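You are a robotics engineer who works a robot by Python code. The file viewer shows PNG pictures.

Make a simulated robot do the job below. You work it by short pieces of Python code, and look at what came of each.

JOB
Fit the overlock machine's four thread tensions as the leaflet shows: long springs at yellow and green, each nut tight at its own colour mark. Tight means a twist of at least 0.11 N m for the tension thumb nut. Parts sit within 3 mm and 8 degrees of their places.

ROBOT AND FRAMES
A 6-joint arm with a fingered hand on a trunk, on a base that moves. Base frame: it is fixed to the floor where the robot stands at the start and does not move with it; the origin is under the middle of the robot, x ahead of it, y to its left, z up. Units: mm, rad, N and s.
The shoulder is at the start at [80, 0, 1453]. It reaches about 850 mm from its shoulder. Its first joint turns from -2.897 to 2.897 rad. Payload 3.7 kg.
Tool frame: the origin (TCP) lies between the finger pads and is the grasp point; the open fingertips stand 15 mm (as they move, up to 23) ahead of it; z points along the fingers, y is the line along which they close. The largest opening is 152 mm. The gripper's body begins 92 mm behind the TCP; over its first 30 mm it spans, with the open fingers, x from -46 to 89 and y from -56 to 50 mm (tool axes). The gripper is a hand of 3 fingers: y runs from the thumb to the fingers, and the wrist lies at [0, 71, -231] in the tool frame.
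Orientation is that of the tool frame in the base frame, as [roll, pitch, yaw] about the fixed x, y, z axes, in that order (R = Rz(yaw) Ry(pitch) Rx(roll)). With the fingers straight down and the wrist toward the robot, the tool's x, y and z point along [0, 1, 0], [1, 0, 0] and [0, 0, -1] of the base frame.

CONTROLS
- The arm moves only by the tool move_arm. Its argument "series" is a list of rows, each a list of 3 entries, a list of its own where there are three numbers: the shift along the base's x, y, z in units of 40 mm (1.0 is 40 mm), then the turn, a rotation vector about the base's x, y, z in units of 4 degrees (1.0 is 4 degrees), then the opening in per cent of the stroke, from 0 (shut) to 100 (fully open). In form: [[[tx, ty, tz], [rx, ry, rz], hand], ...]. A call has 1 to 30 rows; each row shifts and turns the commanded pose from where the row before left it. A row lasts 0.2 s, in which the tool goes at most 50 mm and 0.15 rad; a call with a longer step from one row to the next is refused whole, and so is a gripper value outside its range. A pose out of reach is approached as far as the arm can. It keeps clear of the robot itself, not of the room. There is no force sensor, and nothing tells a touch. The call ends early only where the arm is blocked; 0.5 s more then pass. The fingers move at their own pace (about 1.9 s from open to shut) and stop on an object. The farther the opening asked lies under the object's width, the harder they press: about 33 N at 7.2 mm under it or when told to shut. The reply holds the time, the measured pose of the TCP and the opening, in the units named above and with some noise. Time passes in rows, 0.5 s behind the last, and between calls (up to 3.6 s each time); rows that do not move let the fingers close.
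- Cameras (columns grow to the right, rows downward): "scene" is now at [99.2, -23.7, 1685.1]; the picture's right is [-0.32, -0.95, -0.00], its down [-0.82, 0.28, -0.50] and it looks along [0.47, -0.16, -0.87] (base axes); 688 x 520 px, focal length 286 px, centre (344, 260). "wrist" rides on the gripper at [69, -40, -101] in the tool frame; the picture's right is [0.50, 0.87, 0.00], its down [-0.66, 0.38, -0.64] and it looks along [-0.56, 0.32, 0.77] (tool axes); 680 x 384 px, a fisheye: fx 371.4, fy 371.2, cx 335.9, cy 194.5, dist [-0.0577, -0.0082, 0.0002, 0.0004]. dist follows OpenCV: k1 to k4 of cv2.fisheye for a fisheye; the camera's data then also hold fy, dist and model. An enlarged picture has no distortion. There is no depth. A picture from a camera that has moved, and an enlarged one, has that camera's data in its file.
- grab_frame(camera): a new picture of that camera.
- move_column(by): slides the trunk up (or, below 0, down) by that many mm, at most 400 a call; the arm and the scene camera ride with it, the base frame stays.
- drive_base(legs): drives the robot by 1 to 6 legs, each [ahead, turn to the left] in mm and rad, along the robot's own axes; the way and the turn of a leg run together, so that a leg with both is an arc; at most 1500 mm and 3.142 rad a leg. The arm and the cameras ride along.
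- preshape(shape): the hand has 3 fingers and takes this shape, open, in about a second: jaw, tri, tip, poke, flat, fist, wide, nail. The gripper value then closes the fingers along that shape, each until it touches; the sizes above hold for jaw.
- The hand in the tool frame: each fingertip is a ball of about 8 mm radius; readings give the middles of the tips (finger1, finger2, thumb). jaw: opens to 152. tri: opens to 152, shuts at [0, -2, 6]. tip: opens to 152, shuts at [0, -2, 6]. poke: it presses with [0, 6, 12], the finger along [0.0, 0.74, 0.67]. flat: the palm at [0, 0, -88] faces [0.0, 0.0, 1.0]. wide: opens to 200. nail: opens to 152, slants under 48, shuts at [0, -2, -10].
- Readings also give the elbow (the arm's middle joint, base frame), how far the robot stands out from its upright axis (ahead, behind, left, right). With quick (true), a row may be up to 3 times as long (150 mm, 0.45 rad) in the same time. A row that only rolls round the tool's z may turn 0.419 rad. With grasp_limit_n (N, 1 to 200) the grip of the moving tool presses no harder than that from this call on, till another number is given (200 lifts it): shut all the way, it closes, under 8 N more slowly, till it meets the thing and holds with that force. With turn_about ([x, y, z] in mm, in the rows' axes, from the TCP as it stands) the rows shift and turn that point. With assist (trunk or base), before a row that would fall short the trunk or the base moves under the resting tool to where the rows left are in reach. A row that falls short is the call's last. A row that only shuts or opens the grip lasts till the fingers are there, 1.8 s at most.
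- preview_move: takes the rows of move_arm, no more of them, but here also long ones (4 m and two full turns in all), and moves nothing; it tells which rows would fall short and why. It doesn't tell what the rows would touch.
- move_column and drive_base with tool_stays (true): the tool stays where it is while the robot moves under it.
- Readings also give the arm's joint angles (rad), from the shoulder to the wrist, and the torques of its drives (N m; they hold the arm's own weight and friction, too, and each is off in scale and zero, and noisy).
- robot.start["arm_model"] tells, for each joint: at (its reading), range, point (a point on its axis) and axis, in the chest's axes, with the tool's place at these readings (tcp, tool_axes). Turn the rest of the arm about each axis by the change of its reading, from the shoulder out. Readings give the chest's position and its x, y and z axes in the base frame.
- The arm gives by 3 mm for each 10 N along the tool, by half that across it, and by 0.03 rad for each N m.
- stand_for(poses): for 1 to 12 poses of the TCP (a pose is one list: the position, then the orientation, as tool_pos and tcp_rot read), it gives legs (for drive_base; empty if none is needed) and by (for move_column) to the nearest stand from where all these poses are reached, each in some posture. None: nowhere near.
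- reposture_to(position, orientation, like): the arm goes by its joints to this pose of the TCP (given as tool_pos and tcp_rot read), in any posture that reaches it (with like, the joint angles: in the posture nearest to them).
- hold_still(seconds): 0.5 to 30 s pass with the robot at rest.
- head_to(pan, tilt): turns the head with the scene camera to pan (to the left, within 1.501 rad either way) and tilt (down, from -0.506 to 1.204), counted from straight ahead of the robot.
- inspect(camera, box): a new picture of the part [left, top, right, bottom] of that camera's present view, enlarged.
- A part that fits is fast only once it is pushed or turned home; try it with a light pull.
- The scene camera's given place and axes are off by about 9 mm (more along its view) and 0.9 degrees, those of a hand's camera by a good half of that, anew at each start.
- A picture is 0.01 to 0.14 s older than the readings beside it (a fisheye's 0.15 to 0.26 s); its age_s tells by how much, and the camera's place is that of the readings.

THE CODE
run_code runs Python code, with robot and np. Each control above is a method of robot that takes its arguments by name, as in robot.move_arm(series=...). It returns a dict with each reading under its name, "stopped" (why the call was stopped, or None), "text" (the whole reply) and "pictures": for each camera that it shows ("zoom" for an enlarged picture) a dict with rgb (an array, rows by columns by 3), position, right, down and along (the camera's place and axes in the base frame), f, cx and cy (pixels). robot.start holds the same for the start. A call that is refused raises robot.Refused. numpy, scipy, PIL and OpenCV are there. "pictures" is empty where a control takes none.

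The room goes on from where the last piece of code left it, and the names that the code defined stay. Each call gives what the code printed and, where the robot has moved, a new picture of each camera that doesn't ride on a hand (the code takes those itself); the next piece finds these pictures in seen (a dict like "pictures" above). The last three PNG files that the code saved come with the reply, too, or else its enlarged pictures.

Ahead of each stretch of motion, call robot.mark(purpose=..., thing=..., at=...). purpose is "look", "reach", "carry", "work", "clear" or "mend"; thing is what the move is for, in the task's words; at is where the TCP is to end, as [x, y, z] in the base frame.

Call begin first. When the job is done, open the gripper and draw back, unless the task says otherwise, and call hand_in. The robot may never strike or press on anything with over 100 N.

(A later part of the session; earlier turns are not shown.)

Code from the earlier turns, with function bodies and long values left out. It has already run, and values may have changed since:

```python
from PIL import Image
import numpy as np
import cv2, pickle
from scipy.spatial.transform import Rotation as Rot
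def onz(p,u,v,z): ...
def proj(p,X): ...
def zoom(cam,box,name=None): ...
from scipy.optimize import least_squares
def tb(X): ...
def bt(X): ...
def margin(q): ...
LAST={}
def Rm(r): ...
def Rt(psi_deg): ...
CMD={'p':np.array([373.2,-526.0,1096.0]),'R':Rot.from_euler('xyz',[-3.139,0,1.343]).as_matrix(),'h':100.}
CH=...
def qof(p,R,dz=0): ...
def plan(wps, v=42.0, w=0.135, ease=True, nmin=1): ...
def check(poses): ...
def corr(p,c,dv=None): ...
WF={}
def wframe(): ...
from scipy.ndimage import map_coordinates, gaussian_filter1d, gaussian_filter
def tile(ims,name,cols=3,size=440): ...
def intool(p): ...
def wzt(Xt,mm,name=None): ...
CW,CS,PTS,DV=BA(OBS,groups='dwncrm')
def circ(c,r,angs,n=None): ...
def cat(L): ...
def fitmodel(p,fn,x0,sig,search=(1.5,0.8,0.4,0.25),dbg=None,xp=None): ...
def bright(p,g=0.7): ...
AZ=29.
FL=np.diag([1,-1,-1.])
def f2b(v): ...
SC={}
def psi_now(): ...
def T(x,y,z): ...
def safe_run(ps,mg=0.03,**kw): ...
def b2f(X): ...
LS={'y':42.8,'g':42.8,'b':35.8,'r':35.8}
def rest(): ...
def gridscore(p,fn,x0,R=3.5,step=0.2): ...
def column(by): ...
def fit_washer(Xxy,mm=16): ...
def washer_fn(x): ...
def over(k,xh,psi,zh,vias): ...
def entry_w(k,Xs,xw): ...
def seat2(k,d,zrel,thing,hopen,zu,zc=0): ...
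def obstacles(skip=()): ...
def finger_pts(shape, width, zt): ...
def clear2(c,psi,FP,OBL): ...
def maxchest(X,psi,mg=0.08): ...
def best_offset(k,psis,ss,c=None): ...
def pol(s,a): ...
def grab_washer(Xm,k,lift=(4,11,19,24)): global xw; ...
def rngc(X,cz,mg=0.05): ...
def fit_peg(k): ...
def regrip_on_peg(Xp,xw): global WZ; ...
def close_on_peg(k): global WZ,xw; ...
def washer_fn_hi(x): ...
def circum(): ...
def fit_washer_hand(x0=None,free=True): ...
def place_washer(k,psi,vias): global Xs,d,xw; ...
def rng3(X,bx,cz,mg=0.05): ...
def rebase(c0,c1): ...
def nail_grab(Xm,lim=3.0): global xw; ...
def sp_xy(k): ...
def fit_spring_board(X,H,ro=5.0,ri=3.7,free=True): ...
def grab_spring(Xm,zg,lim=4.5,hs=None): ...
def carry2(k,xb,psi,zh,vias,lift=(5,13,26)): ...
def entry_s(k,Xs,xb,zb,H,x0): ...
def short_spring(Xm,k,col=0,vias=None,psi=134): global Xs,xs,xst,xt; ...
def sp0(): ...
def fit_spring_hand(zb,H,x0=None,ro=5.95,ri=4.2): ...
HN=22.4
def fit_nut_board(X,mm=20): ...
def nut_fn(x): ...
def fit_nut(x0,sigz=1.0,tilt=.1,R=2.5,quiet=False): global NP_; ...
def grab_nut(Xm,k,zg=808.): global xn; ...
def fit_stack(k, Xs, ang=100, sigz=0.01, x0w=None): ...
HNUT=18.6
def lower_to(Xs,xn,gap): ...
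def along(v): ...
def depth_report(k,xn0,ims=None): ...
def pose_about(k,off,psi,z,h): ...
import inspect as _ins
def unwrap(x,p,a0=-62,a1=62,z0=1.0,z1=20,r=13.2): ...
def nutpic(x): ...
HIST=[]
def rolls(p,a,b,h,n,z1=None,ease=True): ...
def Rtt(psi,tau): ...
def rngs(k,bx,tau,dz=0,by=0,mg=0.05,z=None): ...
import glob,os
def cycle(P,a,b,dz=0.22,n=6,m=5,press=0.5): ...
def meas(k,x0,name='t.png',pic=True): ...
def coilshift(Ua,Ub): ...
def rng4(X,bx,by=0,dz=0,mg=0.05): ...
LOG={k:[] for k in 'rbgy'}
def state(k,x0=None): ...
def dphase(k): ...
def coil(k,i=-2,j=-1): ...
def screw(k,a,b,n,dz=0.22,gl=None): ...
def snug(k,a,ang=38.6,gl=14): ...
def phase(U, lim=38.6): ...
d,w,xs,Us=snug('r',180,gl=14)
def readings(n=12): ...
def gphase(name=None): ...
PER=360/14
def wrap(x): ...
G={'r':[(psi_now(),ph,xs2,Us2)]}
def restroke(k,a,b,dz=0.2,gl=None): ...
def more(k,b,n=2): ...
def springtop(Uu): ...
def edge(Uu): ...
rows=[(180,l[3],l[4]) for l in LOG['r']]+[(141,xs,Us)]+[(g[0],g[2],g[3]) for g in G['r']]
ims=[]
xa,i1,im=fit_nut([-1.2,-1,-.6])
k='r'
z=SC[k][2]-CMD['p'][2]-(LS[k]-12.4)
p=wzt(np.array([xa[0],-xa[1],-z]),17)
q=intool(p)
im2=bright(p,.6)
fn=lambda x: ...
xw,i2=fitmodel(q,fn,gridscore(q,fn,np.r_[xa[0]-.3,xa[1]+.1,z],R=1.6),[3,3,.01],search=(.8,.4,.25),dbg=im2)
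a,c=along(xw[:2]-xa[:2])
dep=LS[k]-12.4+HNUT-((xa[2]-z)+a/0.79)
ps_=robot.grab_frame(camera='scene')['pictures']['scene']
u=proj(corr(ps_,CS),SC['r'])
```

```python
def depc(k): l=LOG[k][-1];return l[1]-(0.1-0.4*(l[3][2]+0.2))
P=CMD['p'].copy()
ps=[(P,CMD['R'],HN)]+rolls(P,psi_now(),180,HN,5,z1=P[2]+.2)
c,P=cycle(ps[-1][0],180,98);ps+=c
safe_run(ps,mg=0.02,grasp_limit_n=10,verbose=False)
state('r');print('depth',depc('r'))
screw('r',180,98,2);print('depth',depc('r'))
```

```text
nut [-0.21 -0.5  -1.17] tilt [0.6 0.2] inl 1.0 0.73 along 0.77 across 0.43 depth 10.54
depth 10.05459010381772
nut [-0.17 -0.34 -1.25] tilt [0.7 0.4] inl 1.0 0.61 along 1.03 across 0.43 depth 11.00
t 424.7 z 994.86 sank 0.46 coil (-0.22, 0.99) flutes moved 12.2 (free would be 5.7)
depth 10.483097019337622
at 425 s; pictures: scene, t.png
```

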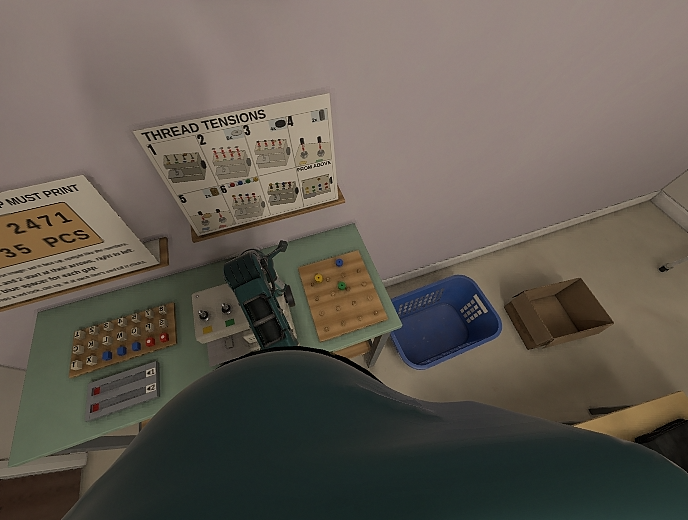

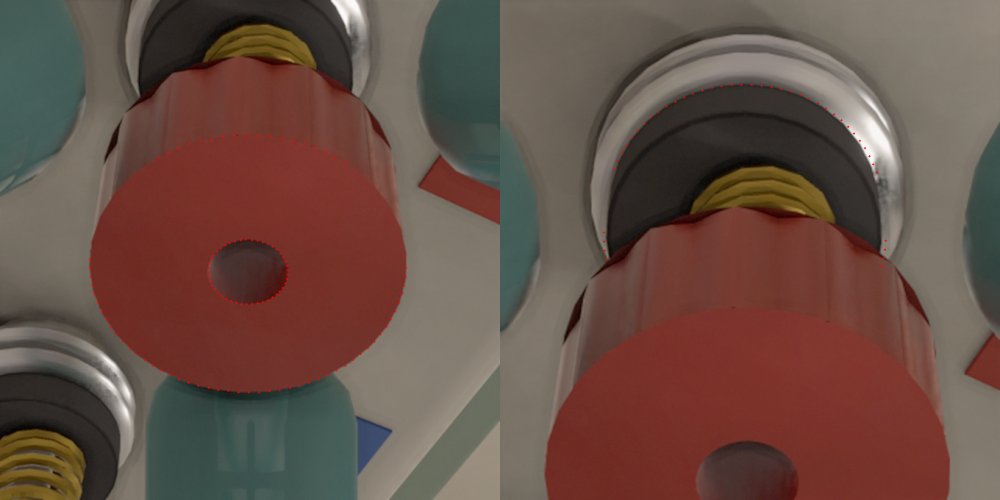

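```python
print(np.array(LAST['tool_pos'])-CMD['p'],LAST['chest position'],LAST['joint torques'])
def washer_free(k,x0=None,arc=70,side=True):
    x0=b2f(SC[k])-[0,0,LS[k]-12.4] if x0 is None else x0
    p=wzt(x0*[1,-1,-1],17);q=intool(p);im2=bright(p,.6)
    v=q['position']-x0;az=np.degrees(np.arctan2(v[1],v[0]))
    fn=lambda x:cat([circ(x[:3]-[0,0,5.1],11,az+np.arange(-arc,arc+1,4))]+([circ(x[:3]-[0,0,.3],11,az+np.r_[np.arange(-100,-84,4),np.arange(86,101,4)])] if side else []))
    xw,i2=fitmodel(q,fn,gridscore(q,fn,x0,R=2.5),[3,3,5],search=(.8,.4,.25),dbg=im2);print(k,'washer',xw.round(2),'expected',x0.round(2),round(i2,2));return xw,im2
wframe()
xw,ia=washer_free('r');xwb,ib=washer_free('b')
tile([ia,ib],'t.png',2,680)
wzt([0,20,25],60,'z.png');None
```

```text
[0.44 0.31 3.84] [104.6, -15.9, 1475.4] [1.63, 8.37, 1.93, 6.78, -0.05, 0.64, 0.34]
r washer [ -0.9   -0.14 -34.33] expected [ -0.1   -0.62 -30.86] 0.98
b washer [-61.17  -3.13 -28.64] expected [-62.04  -2.8  -30.86] 0.86
at 425 s; pictures: t.png, z.png
```

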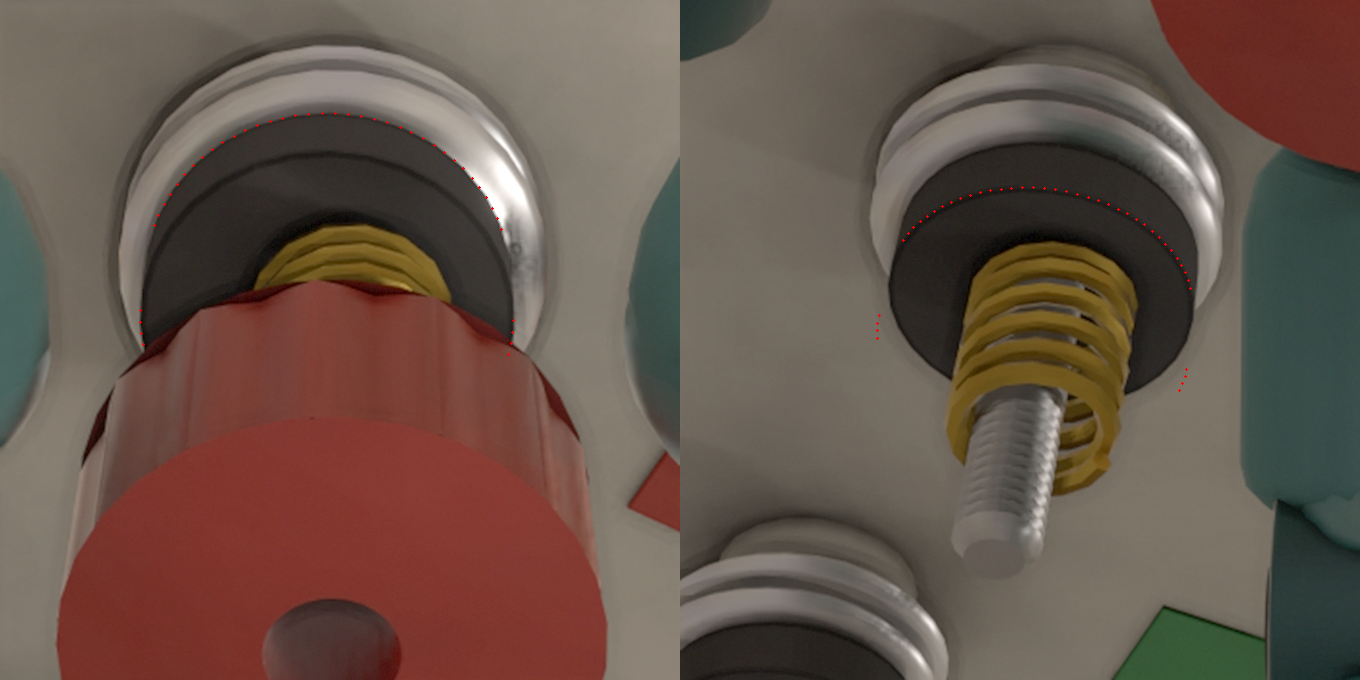

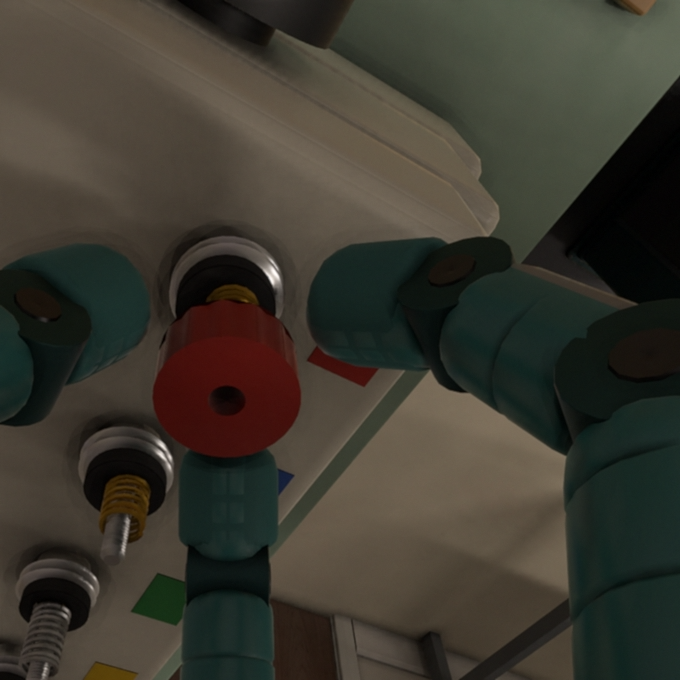

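```python
print(os.getcwd());fs=glob.glob('**/*zoom*',recursive=True)+glob.glob('/tmp/**/*zoom*.png',recursive=True);print(len(fs),sorted(fs)[-10:])
print(WF['p'].keys())
for l in LOG['r']: print(l[0],'top %.2f'%springtop(l[4]),'tilt %.2f'%np.degrees(along(l[3][3:5])[0]),np.round(phase(l[4]),1))
Image.fromarray(np.clip(np.vstack([u[:100] for u in [l[4] for l in LOG['r'][-6:]]]).astype(float)*2,0,255).astype(np.uint8)).resize((1000,1200)).save('u.png')
print(LAST['text'])
```

```text
/workdir/runs/start0
674 ['pics/820_zoom.json', 'pics/820_zoom.png', 'pics/821_zoom.json', 'pics/821_zoom.png', 'pics/824_zoom.json', 'pics/824_zoom.png', 'pics/825_zoom.json', 'pics/825_zoom.png', 'pics/826_zoom.json', 'pics/826_zoom.png']
dict_keys(['position', 'right', 'down', 'along', 'f', 'cx', 'cy', 'fy', 'dist', 'model', 'age_s', 'rgb'])
341.5 top nan tilt 0.57 [-4.6  0.6  0.2]
350.0 top nan tilt 0.51 [-7.3  0.5  0.2]
358.6 top nan tilt 0.68 [12.4  0.4  0.2]
367.1 top nan tilt 0.49 [7.4 0.5 0.2]
377.3 top 20.00 tilt 0.72 [1.8 0.5 0.3]
386.4 top 19.63 tilt 0.75 [-8.6  0.6  0.2]
394.8 top 19.42 tilt 0.57 [-9.1  0.6  0.2]
416.2 top 19.15 tilt 0.65 [-8.7  0.6  0.2]
424.7 top 19.39 tilt 0.78 [4.8 0.6 0.2]
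time_s: 424.7
tool_pos: [583.8, -64.3, 998.7]
tcp_rot: [-3.139, -0.005, -1.799]
gripper_width: 34.6
shape: jaw
fingertips: [[22.5, 12.4, 6.9], [-21.8, 13.0, 6.7], [-0.2, -25.0, 5.5]]
joint angles: [-0.192, 0.141, 0.0, 1.89, -0.127, -1.344, -2.971]
joint torques: [1.63, 8.37, 1.93, 6.78, -0.05, 0.64, 0.34]
elbow: [266.9, -36.6, 1145.2]
joints allow a turn about the tool's z of: [1.396, 0.0]
trunk travel left (down, up): [-837.0, 3.0]
robot x, y, heading: [108.5, -17.4, -0.233]
stands out: [547.0, 268.0, 304.0, 304.0]
chest position: [104.6, -15.9, 1475.4]
chest axes: [[0.974, -0.2267, 0.0], [0.2267, 0.974, 0.0], [0.0, 0.0001, 1.0]]
head pan, tilt: [-0.326, 1.047]
at 425 s; pictures: u.png
```

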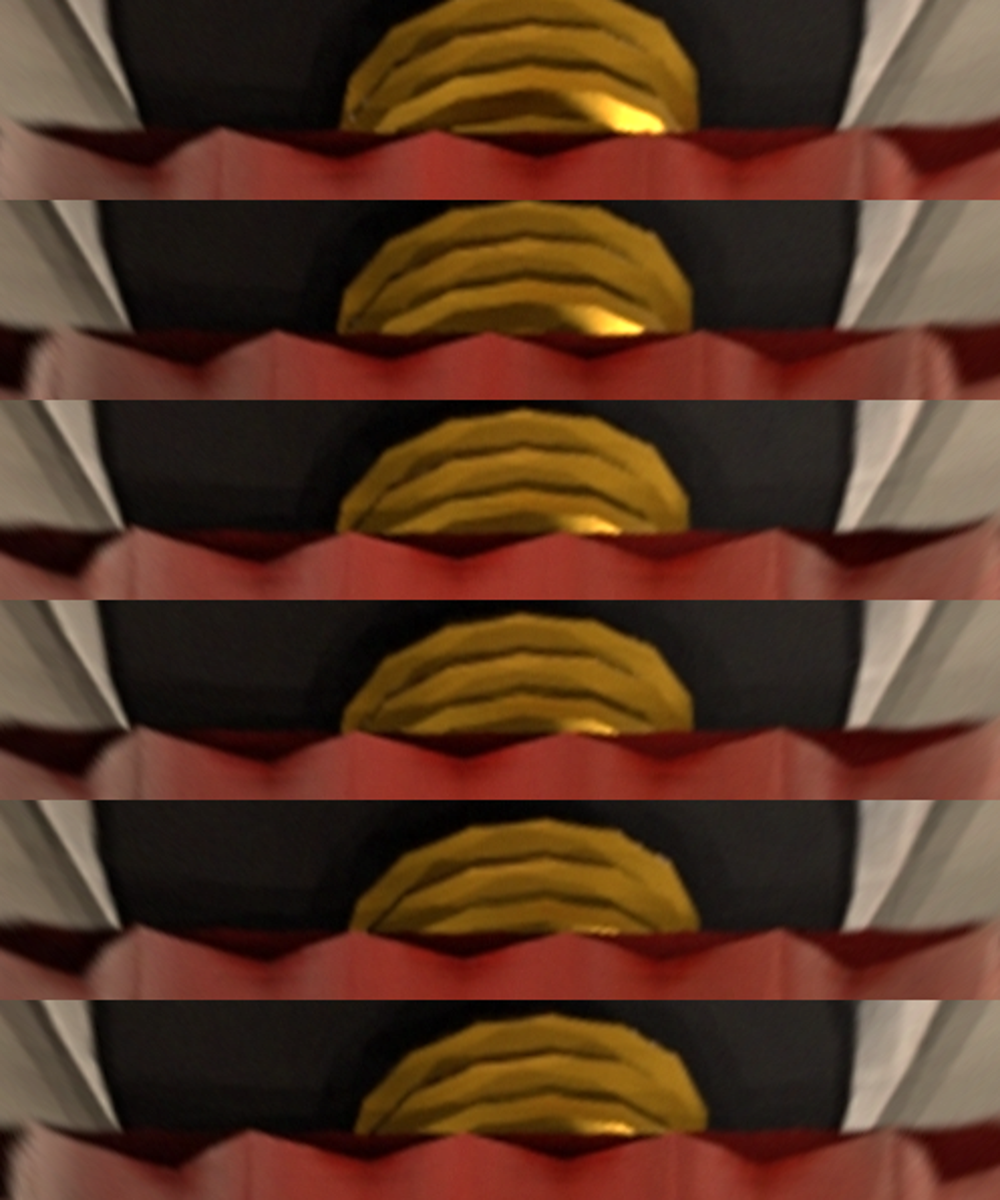

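```python
import json
def loadp(n):
    d=json.load(open('pics/%s.json'%n));d={k:(np.array(v) if isinstance(v,list) else v) for k,v in d.items()};d['rgb']=np.array(Image.open('pics/%s.png'%n).convert('RGB'));return d
fs=sorted(glob.glob('pics/*.json'),key=lambda f:int(os.path.basename(f).split('_')[0]))
print(json.load(open(fs[-1])))
print([os.path.basename(f)[:-5] for f in fs[-125:]])
p=wzt(np.array([-.17,.34,1.25]),7);Image.fromarray(bright(p,.5)).save('z.png')
```

```text
{'position': [608.0, -138.5, 1099.4], 'right': [-0.9558, -0.294, 0.0024], 'down': [-0.2242, 0.734, 0.6412], 'along': [-0.1902, 0.6123, -0.7675], 'f': 685.3, 'cx': 228.1, 'cy': 442.6, 'age_s': 0.193}
['680_wrist', '681_zoom', '682_zoom', '683_wrist', '684_zoom', '687_wrist', '688_zoom', '689_zoom', '690_scene', '691_zoom', '693_wrist', '694_zoom', '695_zoom', '696_zoom', '697_scene', '700_wrist', '701_zoom', '702_zoom', '703_zoom', '704_scene', '705_zoom', '706_zoom', '707_zoom', '708_zoom', '709_zoom', '710_wrist', '711_zoom', '712_zoom', '713_zoom', '716_wrist', '717_zoom', '718_zoom', '719_zoom', '720_scene', '721_wrist', '722_zoom', '723_zoom', '724_zoom', '725_wrist', '726_zoom', '727_zoom', '728_zoom', '729_wrist', '730_zoom', '731_zoom', '732_zoom', '733_wrist', '734_zoom', '736_scene', '737_wrist', '738_zoom', '739_zoom', '740_zoom', '742_wrist', '743_zoom', '744_zoom', '745_zoom', '747_wrist', '748_zoom', '749_zoom', '750_zoom', '751_scene', '753_wrist', '754_zoom', '755_zoom', '756_zoom', '757_scene', '759_wrist', '760_zoom', '761_zoom', '762_scene', '764_wrist', '765_zoom', '766_zoom', '767_zoom', '769_wrist', '770_zoom', '771_zoom', '772_zoom', '774_wrist', '775_zoom', '776_zoom', '777_zoom', '778_scene', '780_wrist', '781_zoom', '782_zoom', '783_wrist', '784_wrist', '785_wrist', '786_wrist',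 '787_scene', '789_wrist', '790_zoom', '791_zoom', '792_scene', '794_wrist', '795_zoom', '796_zoom', '798_wrist', '799_zoom', '800_zoom', '801_scene', '803_wrist', '804_zoom', '805_zoom', '806_scene', '807_wrist', '808_zoom', '809_zoom', '810_scene', '811_zoom', '813_wrist', '814_zoom', '815_zoom', '816_zoom', '818_wrist', '819_zoom', '820_zoom', '821_zoom', '822_scene', '823_wrist', '824_zoom', '825_zoom', '826_zoom']
at 425 s; pictures: z.png
```

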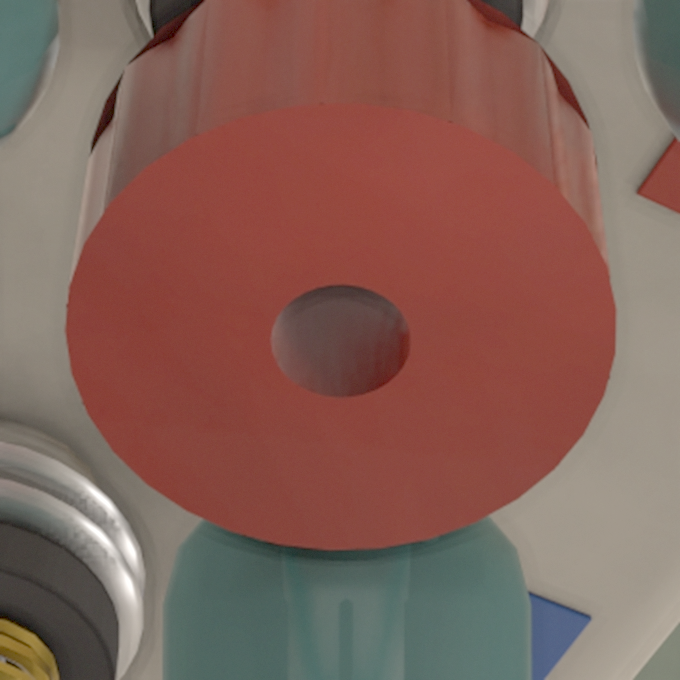

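```python
names=['693','700','710','721','737','742','747','753','764','769','774','813','818']
F={n:loadp(n+'_wrist') for n in names}
for n in names: print(n,F[n]['position'],F[n]['along'])
Image.fromarray(np.vstack([bright(F['747'],.6),bright(F['818'],.6)])).resize((1360,1536)).save('t.png')
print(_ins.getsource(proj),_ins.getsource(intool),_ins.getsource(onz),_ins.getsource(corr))
```

```text
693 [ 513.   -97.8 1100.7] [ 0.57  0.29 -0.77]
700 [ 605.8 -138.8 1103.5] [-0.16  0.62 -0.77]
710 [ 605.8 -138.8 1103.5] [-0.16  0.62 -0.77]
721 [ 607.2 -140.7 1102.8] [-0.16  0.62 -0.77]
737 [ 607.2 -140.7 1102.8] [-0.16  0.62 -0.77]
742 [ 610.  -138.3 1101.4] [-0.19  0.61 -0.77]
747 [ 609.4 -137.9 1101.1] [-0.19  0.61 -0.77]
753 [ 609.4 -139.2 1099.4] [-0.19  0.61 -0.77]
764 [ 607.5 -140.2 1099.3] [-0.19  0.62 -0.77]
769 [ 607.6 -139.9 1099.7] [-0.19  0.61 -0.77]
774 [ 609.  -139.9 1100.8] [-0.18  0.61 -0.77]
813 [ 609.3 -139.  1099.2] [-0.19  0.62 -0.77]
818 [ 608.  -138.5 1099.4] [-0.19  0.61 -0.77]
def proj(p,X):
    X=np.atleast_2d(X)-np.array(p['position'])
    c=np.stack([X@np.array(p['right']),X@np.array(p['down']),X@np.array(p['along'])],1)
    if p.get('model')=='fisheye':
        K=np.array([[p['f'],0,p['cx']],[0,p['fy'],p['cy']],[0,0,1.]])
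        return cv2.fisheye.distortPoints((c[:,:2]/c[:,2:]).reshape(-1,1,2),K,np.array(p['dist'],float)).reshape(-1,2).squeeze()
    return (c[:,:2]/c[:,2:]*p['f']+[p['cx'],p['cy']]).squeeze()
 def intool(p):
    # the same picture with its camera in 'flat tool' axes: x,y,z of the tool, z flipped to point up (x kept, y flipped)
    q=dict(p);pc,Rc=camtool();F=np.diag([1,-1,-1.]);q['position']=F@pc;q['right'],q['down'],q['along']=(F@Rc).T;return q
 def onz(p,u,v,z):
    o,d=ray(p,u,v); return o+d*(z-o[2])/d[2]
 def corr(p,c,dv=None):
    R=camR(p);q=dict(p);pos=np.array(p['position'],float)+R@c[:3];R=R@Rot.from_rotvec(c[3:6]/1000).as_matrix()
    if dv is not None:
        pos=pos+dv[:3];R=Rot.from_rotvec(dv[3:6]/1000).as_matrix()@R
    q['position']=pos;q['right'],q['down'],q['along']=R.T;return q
at 425 s; pictures: t.png
```

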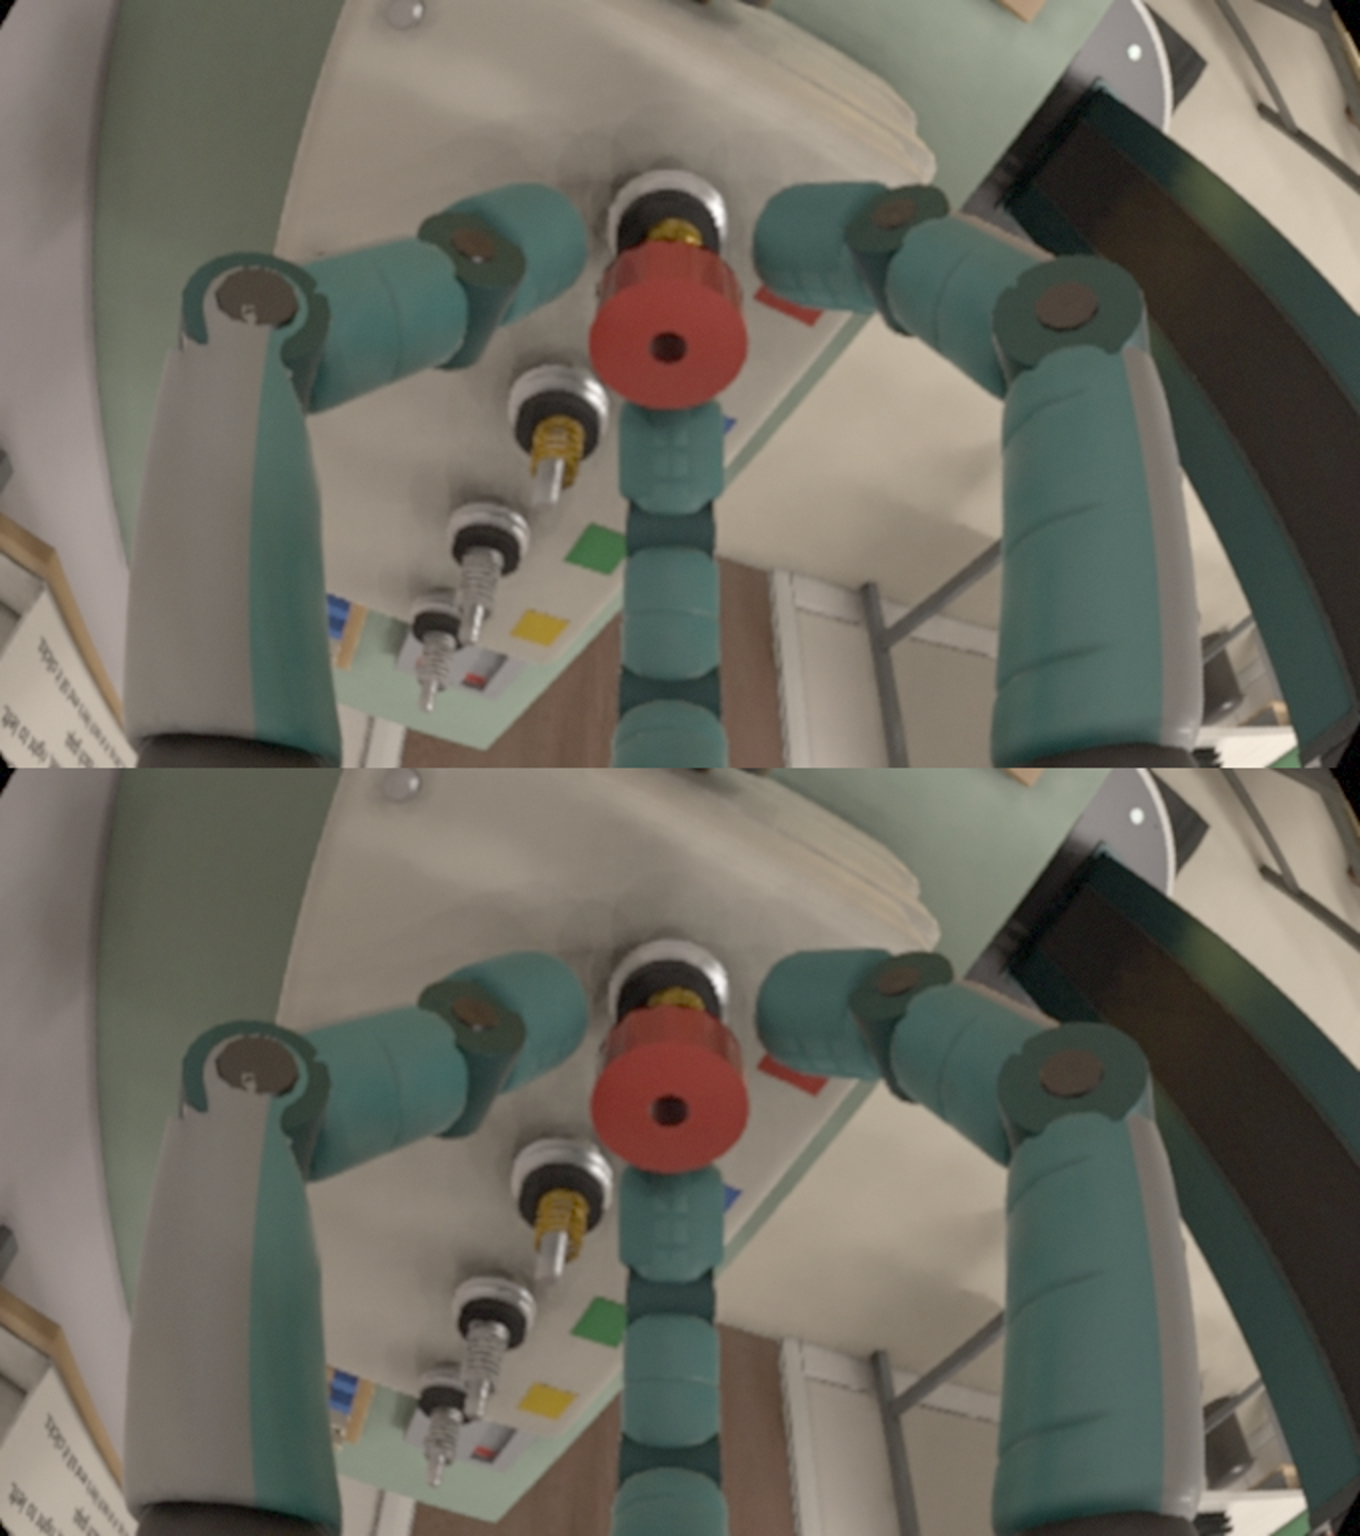

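```python
ref='747'
feat=[(203,7,946),(288,279,945.5),(296,265,945.5),(270,313,945.5),(272,190,958),(288,190,958),(244,258,958),(326,92,957),(344,92,957),(383,149,945.5),(404,158,945.5),(462,82,940),(243,370,777),(514,8,787),(567,26,300),(435,297,150),(390,290,80),(632,53,0),(25,330,850),(645,66,0),(238,338,790),(274,245,987),(237,316,994)]
def gray(p):
    g=np.log(np.asarray(p['rgb']).astype(np.float32).mean(2)+15);g=g-gaussian_filter(g,12);return np.clip(128+130*g,0,255).astype(np.uint8)
pr=corr(F[ref],CW);U0=np.array([f[:2] for f in feat],np.float32);X3=np.array([onz(pr,f[0],f[1],f[2]) for f in feat])
def relpose(n):
    U1,st,er=cv2.calcOpticalFlowPyrLK(gray(F[ref]),gray(F[n]),U0.reshape(-1,1,2),None,winSize=(15,15),maxLevel=2,criteria=(3,60,1e-3))
    U1=U1.reshape(-1,2);cam=lambda d:corr(pr,np.zeros(6),d)
    s=least_squares(lambda d:(proj(cam(d),X3)-U1).ravel(),np.zeros(6),loss='cauchy',f_scale=0.15)
    return cam(s.x),s.x,np.median(np.abs(s.fun))
def tool2cam(p,x):
    q=intool(p);v=np.array(x[:3])-q['position'];return np.array([v@q['right'],v@q['down'],v@q['along']])
xsL={'700':xa_0 if 'xa_0' in globals() else HIST[0][1],'710':HIST[1][1]}
for n,l in zip(['737','742','747','753','764','769','774','813','818'],LOG['r']): xsL[n]=l[3]
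res={}
for n in xsL:
    if n=='700': continue
    c,d,e=relpose(n);v=tool2cam(F[n],xsL[n]);X=c['position']+v[0]*c['right']+v[1]*c['down']+v[2]*c['along'];res[n]=(X,c['position'])
    print(n,d.round(2),'res %.2f'%e,X.round(2))
Xm_=np.mean([r[0] for r in res.values()],0)
for n,(X,c) in res.items():
    dirv=X-c;h=dirv[:2]/np.linalg.norm(dirv[:2]);t=((Xm_-c)[:2]@h)/(dirv[:2]@h);print(n,'z on the axis %.2f'%(c[2]+t*dirv[2]))
```

```text
710 [ -2.67  -0.62   0.73   1.13  -5.56 -35.07] res 0.16 [ 586.55  -62.29 1001.09]
737 [ -1.24  -0.79   0.81   1.13   0.83 -35.45] res 0.14 [ 586.59  -62.1  1000.46]
742 [ -0.64   0.26  -0.98   3.92  -1.01 -11.2 ] res 0.10 [ 586.58  -62.22 1000.18]
747 [0. 0. 0. 0. 0. 0.] res 0.00 [586.52 -62.29 999.76]
753 [ -1.1   -0.79  -1.28   3.79  -1.52 -15.29] res 0.08 [586.51 -62.23 999.33]
764 [ -0.43  -0.13  -0.88  -0.84  -0.51 -17.28] res 0.14 [586.54 -62.31 998.98]
769 [ -0.3    0.18  -0.66  -1.64   0.32 -19.59] res 0.11 [586.56 -62.3  998.49]
774 [ -2.43  -0.73  -1.42   1.95   1.48 -45.45] res 0.16 [586.98 -62.11 998.  ]
813 [ 0.37  0.29 -1.42 -0.67  0.73 -0.39] res 0.05 [586.53 -62.27 997.39]
818 [ -1.01   0.22  -1.07  -2.55  -1.32 -15.76] res 0.12 [586.6  -62.3  997.49]
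710 z on the axis 1001.04
737 z on the axis 1000.65
742 z on the axis 1000.21
747 z on the axis 999.73
753 z on the axis 999.37
764 z on the axis 998.91
769 z on the axis 998.43
774 z on the axis 998.05
813 z on the axis 997.38
818 z on the axis 997.41
at 425 s; pictures: none, as the robot has not moved
```

```python
robot.mark(purpose='work',thing='tighten the red nut',at=[float(a) for a in CMD['p'][:2]]+[996.3])
w0=(phase(LOG['r'][-1][4])[0]+180)%PER
P=np.r_[CMD['p'][:2],996.4]
r=safe_run([(P,Rt(178),HN),(P,Rt(178),0)]+rolls(P,178,139.4,0,5),mg=0.02,grasp_limit_n=14)
print(r['fingertips'],r['joint torques'])
ph,xa,Uu=gphase();G['r'].append((psi_now(),ph,xa,Uu));print('nut turned (mod 25.7)',wrap(w0-ph-psi_now()))
Image.fromarray(np.clip(np.vstack([LOG['r'][-1][4],Uu]).astype(float)*2,0,255).astype(np.uint8)).resize((1000,760)).save('u.png')
```

```text
t 426.9 tcp(table) [582.42  70.16 997.6 ] err [-0.36 -0.59  1.2 ] mrad [-4.89 -1.11  5.65] w 20.2 chest [ 103.   -15.5 1477.1] stopped None
[[14.7, 8.4, 5.7], [-17.1, 9.9, 6.1], [-0.1, -15.9, 5.1]] [0.21, 10.45, 1.95, 6.99, 0.1, 0.73, 1.01]
nut [-2.16 -1.77 -2.04] inl 0.99 phase in hand [7.92 0.55 0.16]
nut turned (mod 25.7) 11.80225690255627
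at 427 s; pictures: scene, u.png
```

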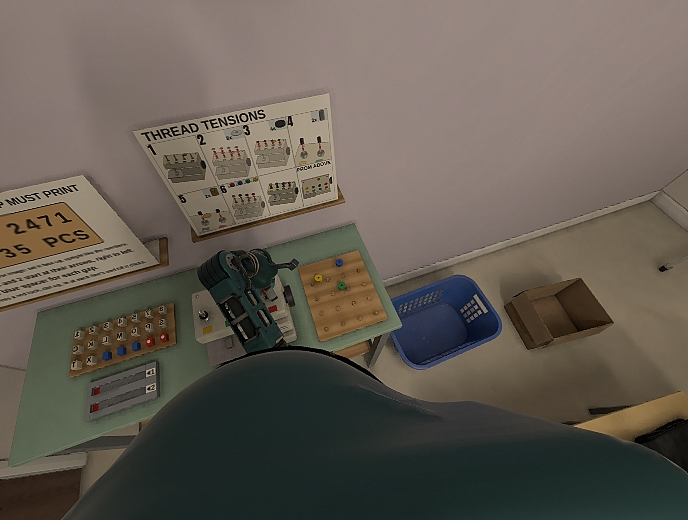

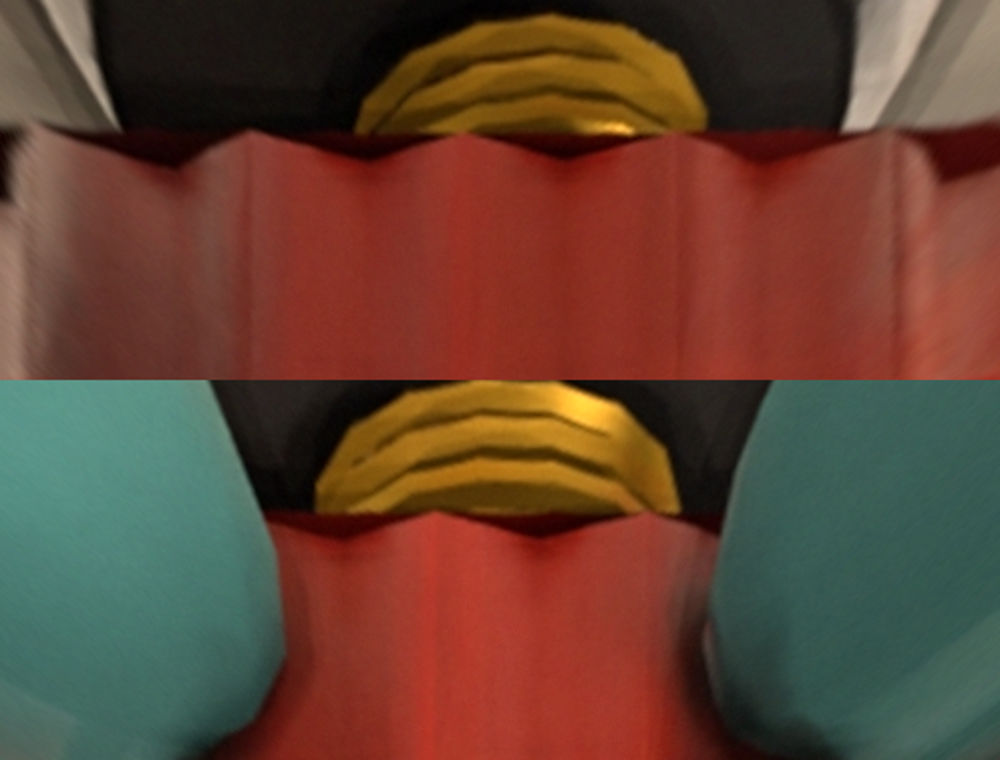

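```python
s=more('r',127.4)
print(np.array(LAST['tool_pos'])-CMD['p'],Rot.from_matrix(Rm(LAST)@CMD['R'].T).as_rotvec()*1000)
p=wframe();Image.fromarray(bright(p,.6)).resize((1360,768)).save('t.png')
```

```text
nut [-2.22 -1.63 -2.38] inl 0.98 phase in hand [10.71  0.57  0.26]
hand turned 12.0, slip in the hand 2.8 [[14.7, 8.4, 5.7], [-17.1, 9.9, 6.1], [-0.1, -15.9, 5.1]] [0.35, 12.51, 2.03, 6.88, -0.23, 0.74, 1.01]
[-0.66  0.51  2.1 ] [-5.5  -1.42 15.09]
at 428 s; pictures: scene, u.png, t.png
```

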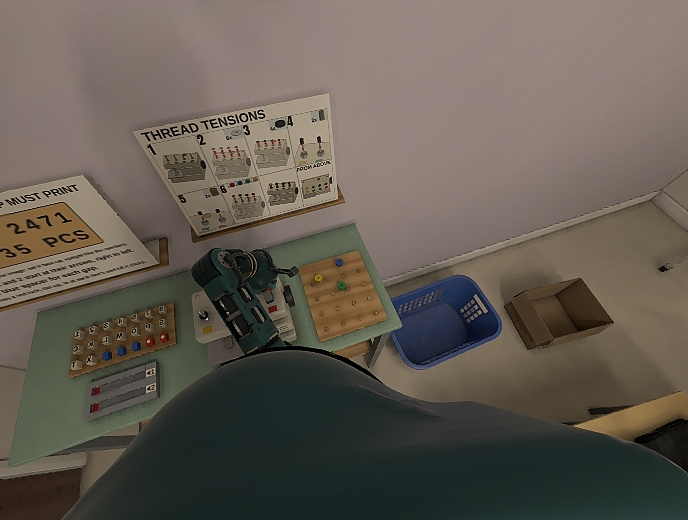

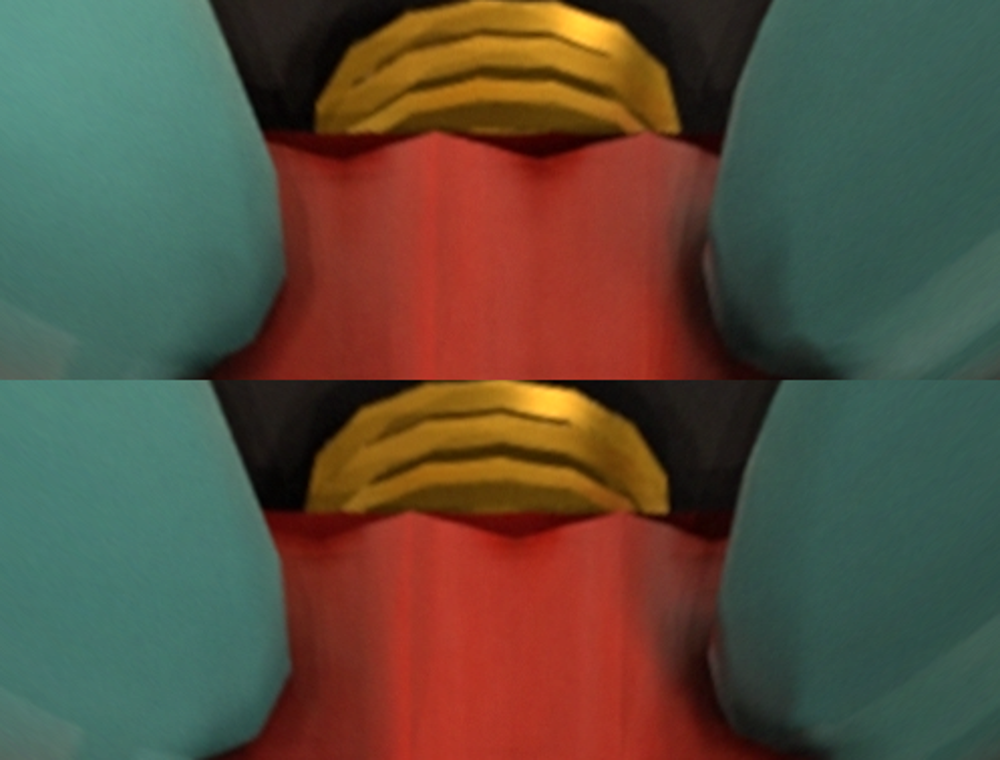

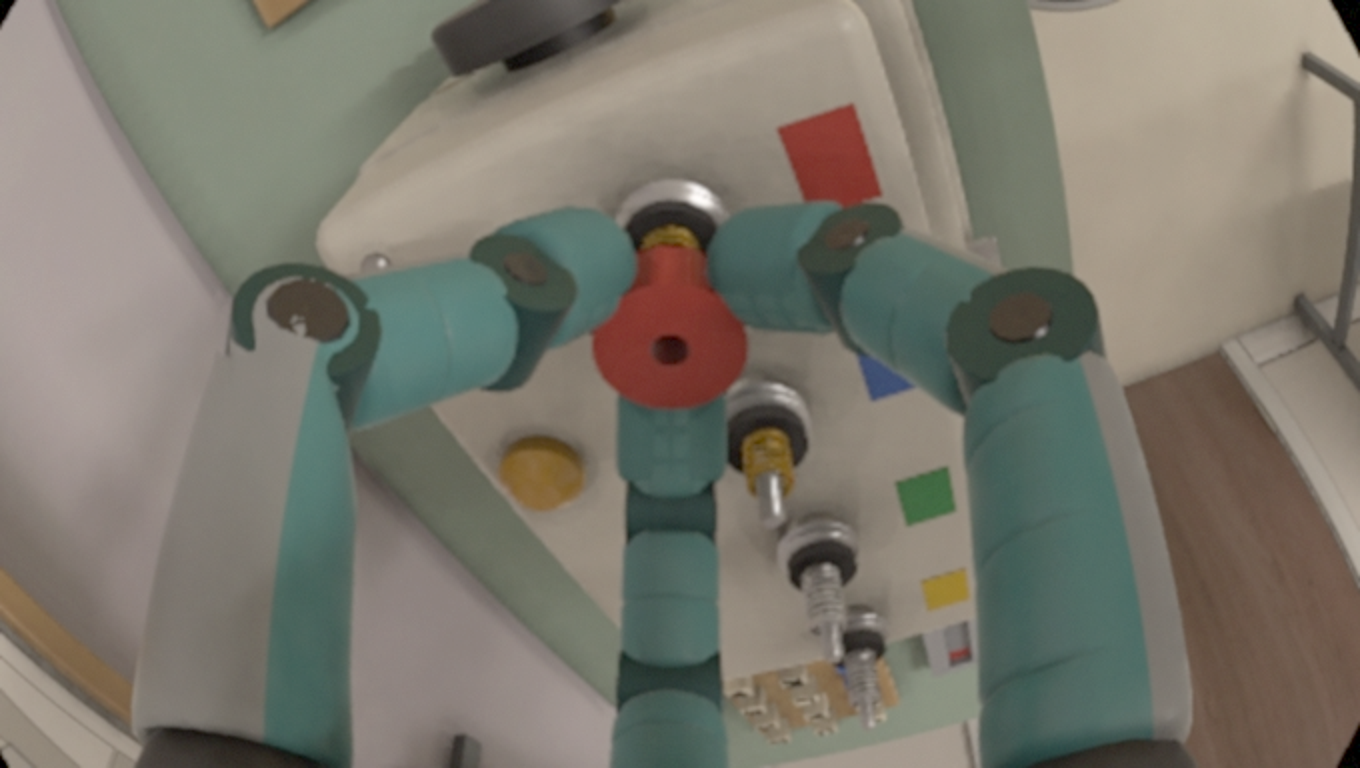

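```python
FA=wframe();TA=dict(LAST)
robot.mark(purpose='clear',thing='red nut',at=[float(a) for a in CMD['p'][:2]]+[1030.])
r=safe_run([(CMD['p'].copy(),CMD['R'],HN)])
FB=wframe();print(TA['joint torques'],r['joint torques']);print(TA['joint angles'],r['joint angles'])
def relrot(Fa,Fb,pts):
    pa=corr(Fa,CW);U0=np.array([f[:2] for f in pts],np.float32);X3=np.array([onz(pa,*f) for f in pts])
    U1=cv2.calcOpticalFlowPyrLK(gray(Fa),gray(Fb),U0.reshape(-1,1,2),None,winSize=(15,15),maxLevel=2,criteria=(3,60,1e-3))[0].reshape(-1,2)
    s=least_squares(lambda d:(proj(corr(pa,np.zeros(6),d),X3)-U1).ravel(),np.zeros(6),loss='cauchy',f_scale=0.15);return s.x,np.median(np.abs(s.fun))
pts=[(135,12,787),(219,18,880),(187,131,946),(390,65,945.5),(426,53,945.5),(437,199,945.5),(270,237,950),(462,247,945.5),(472,295,945.5),(408,265,960),(385,196,958),(654,31,0),(650,152,0),(613,174,0),(397,342,800),(373,350,800),(232,372,850),(479,326,790),(425,10,940)]
print(relrot(FA,FB,pts))
ph2,xa,Uu=gphase();print('nut sprang back',wrap(ph2-G['r'][-1][1]))
```

```text
t 428.9 tcp(table) [583.08  71.75 999.5 ] err [0.64 0.81 3.1 ] mrad [1.23 6.03 0.08] w 33.6 chest [ 104.3  -15.6 1476.4] stopped None
[0.35, 12.51, 2.03, 6.88, -0.23, 0.74, 1.01] [1.37, 9.69, 1.94, 6.13, -0.53, 0.43, 0.29]
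[-0.325, 0.251, 0.0, 1.738, -0.663, -1.686, -2.093] [-0.323, 0.262, 0.0, 1.73, -0.661, -1.698, -2.087]
(array([  0.61,   1.93,   0.6 ,   3.77,   6.33, -23.5 ]), np.float64(0.1863407516355693))
nut [-0.52 -1.13 -2.81] inl 1.0 phase in hand [-11.63   0.58   0.21]
nut sprang back 3.375922957022638
at 429 s; pictures: scene, 843_zoom.png, 844_zoom.png
```

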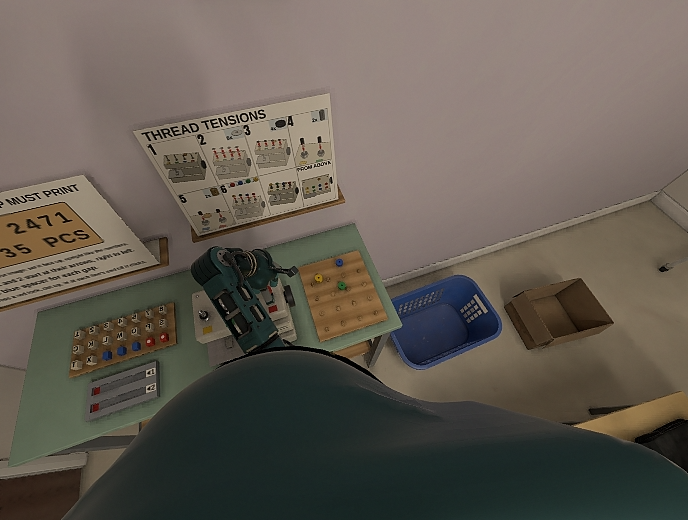

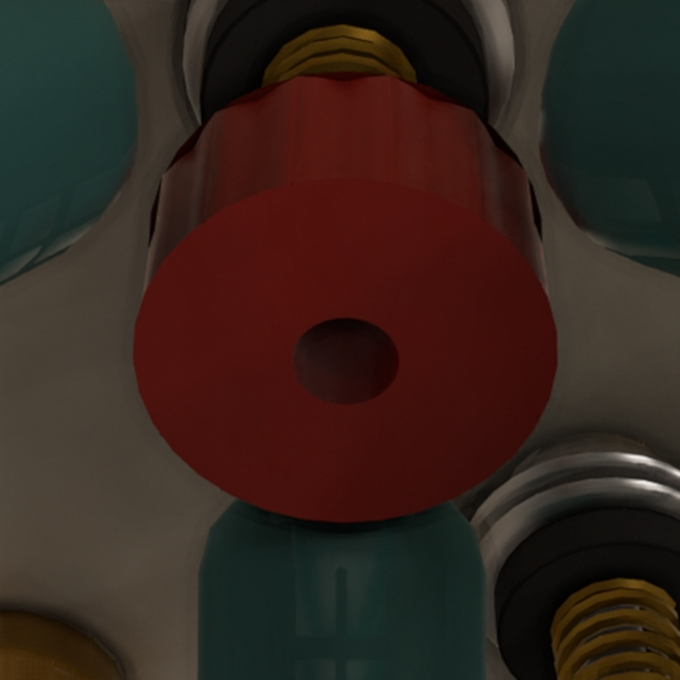

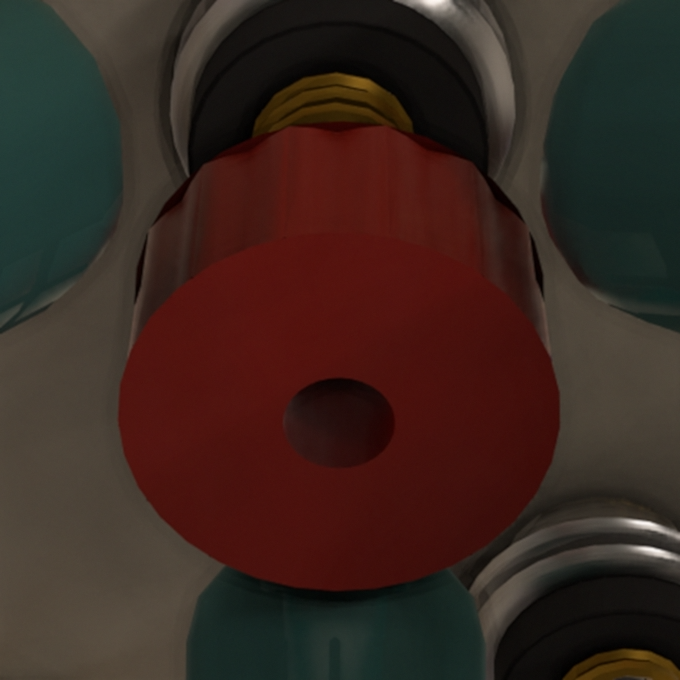

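```python
Xb=np.r_[sp_xy('nb')[:2],808.]
for cz in (1380,1370,1360,1350): print(cz,[round(margin(qof(Xb,Rt(a),cz-CH['p'][2])),2) for a in (125,130,135,140,145,150)])
print(tb(Xb),{k:tb(sp_xy(k)).round(1) for k in PTS if k[0]=='n'})
DROP=110.
P0=CMD['p'].copy();psi=140
tg=np.r_[(Xb-Rt(psi)@FL@np.array([-.4,-.5,0]))[:2],831+DROP]
sv=dict(CMD);pre=[(P0+[0,0,z],CMD['R'],HN) for z in (6,18)];CMD['p']=pre[-1][0]
ps=plan([(P0+bt([4,-14,36]),Rt(129),HN),(T(640,-50,1015),Rt(135),HN),(tg,Rt(psi),HN)],v=46,ease=False);CMD.update(sv)
last=ps[-1];a=ps[-2][0];ps=pre+ps[:-1]+[(last[0]+f*(a-last[0]),last[1],HN) for f in (0.35,0)]
print([tb(p[0]).round() for p in ps],check(ps))
```

```text
1380 [-9, np.float64(-0.04), np.float64(0.04), np.float64(0.09), np.float64(0.13), np.float64(0.16)]
1370 [np.float64(0.04), np.float64(0.11), np.float64(0.16), np.float64(0.2), np.float64(0.23), np.float64(0.18)]
1360 [np.float64(0.15), np.float64(0.21), np.float64(0.25), np.float64(0.28), np.float64(0.31), np.float64(0.17)]
1350 [np.float64(0.24), np.float64(0.29), np.float64(0.32), np.float64(0.35), np.float64(0.29), np.float64(0.15)]
[ 711.8  -177.63  808.  ] {'nb': array([ 711.8, -177.6,  806.4]), 'ng': array([ 619.1, -157.2,  806.4]), 'nr': array([ 650.2, -207.6,  806.4]), 'ny': array([672.5, -87.7, 806.4])}
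[array([ 583.,   71., 1002.]), array([ 583.,   71., 1014.]), array([ 596.,   38., 1029.]), array([ 615.,   -1., 1023.]), array([ 635.,  -40., 1017.]), array([ 654.,  -75., 1000.]), array([ 673., -110.,  981.]), array([ 693., -144.,  961.]), array([ 705., -166.,  948.]), array([ 712., -178.,  941.])] [0.31, 0.27, 0.31, 0.41, 0.52, 0.51, 0.47, 0.43, 0.4, 0.39]
at 429 s; pictures: none, as the robot has not moved
```

```python
robot.mark(purpose='reach',thing='blue nut',at=[float(a) for a in Xb])
safe_run(ps);column(-DROP);rest()
print(np.array(LAST['tool_pos'])-CMD['p'])
Xm,x,inl,im=fit_nut_board(Xb);print(Xm-Xb)
tile([im,bright(WF['p'],.6)],'t.png',2,680)
```

```text
t 431.3 tcp(table) [ 713.02 -175.14  944.6 ] err [1.79 2.78 3.6 ] mrad [ 0.88  3.15 -0.82] w 34.2 chest [ 105.5  -16.  1476.3] stopped None
column -110.0 travel -110.0 tool dz -110.4 err [1.19 3.08 3.2 ] chest [ 105.5  -15.3 1367.4] None
[1.39 2.88 3.  ]
nut [  2.5    1.61 -25.4   13.1    3.3 ] expected [ -0.4  -0.5 -25.4] 0.99
[-1.06 -3.42 -2.4 ]
at 434 s; pictures: scene, t.png
```

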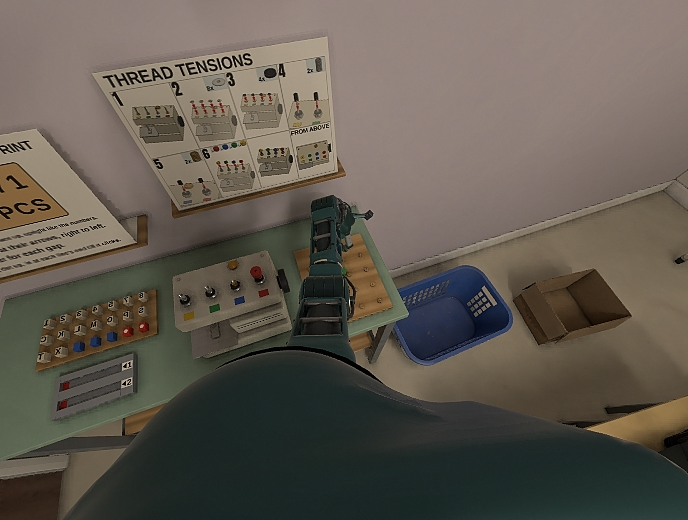

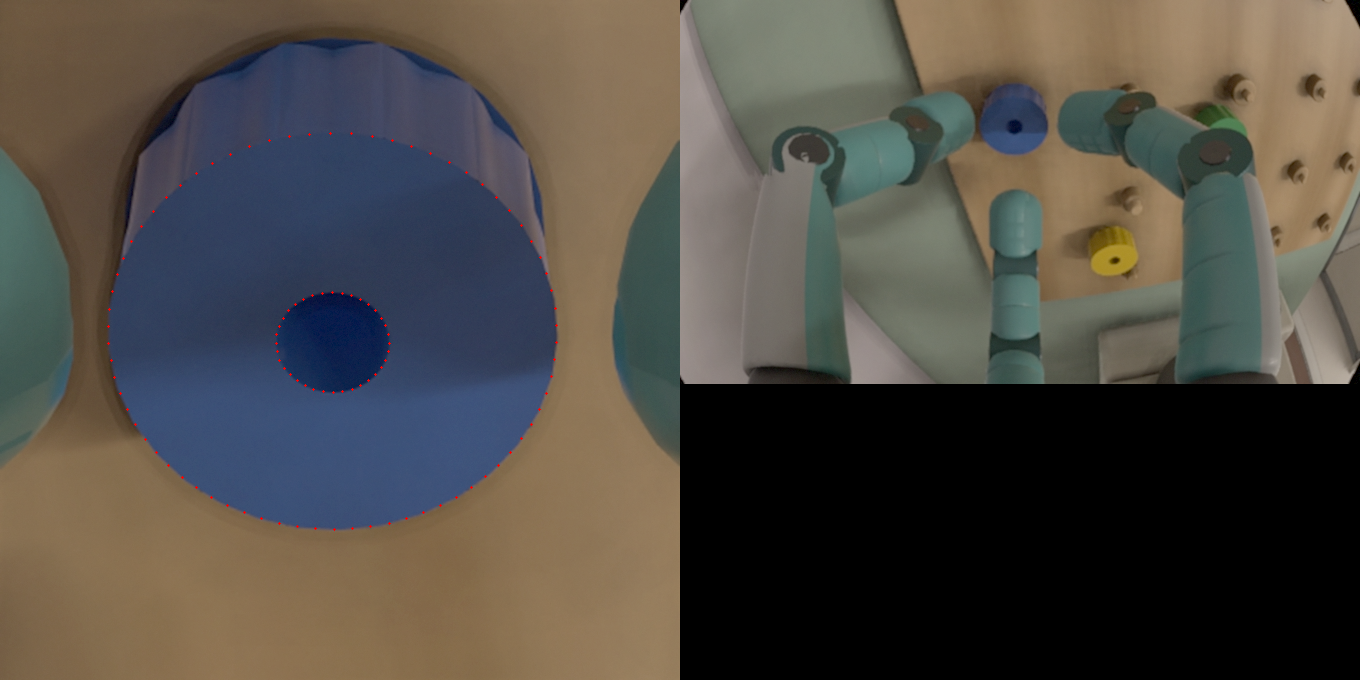

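```python
CMD['p']=CMD['p']+[0.3,1.0,2.3]
Xm,x,inl,im=fit_nut_board(Xb);print(Xm-Xb)
xx,i1,im2=fit_nut(np.r_[x[:3]],sigz=3)
ps_=robot.grab_frame(camera='scene')['pictures']['scene']
u=proj(corr(ps_,CS),SC['r']);zoom('scene',[u[0]-36,u[1]-14,u[0]+16,u[1]+26],'a.png');None
```

```text
nut [  1.35   0.99 -27.7   13.34   3.36] expected [  0.44   0.12 -27.7 ] 0.97
[-0.21 -1.24 -2.4 ]
nut [  1.14   0.87 -28.11] tilt [ 0.05 -0.14] inl 1.0 w 34.2 tips (array([ 0.48, -0.48]), np.float64(25.587674735240217))
at 434 s; pictures: a.png
```

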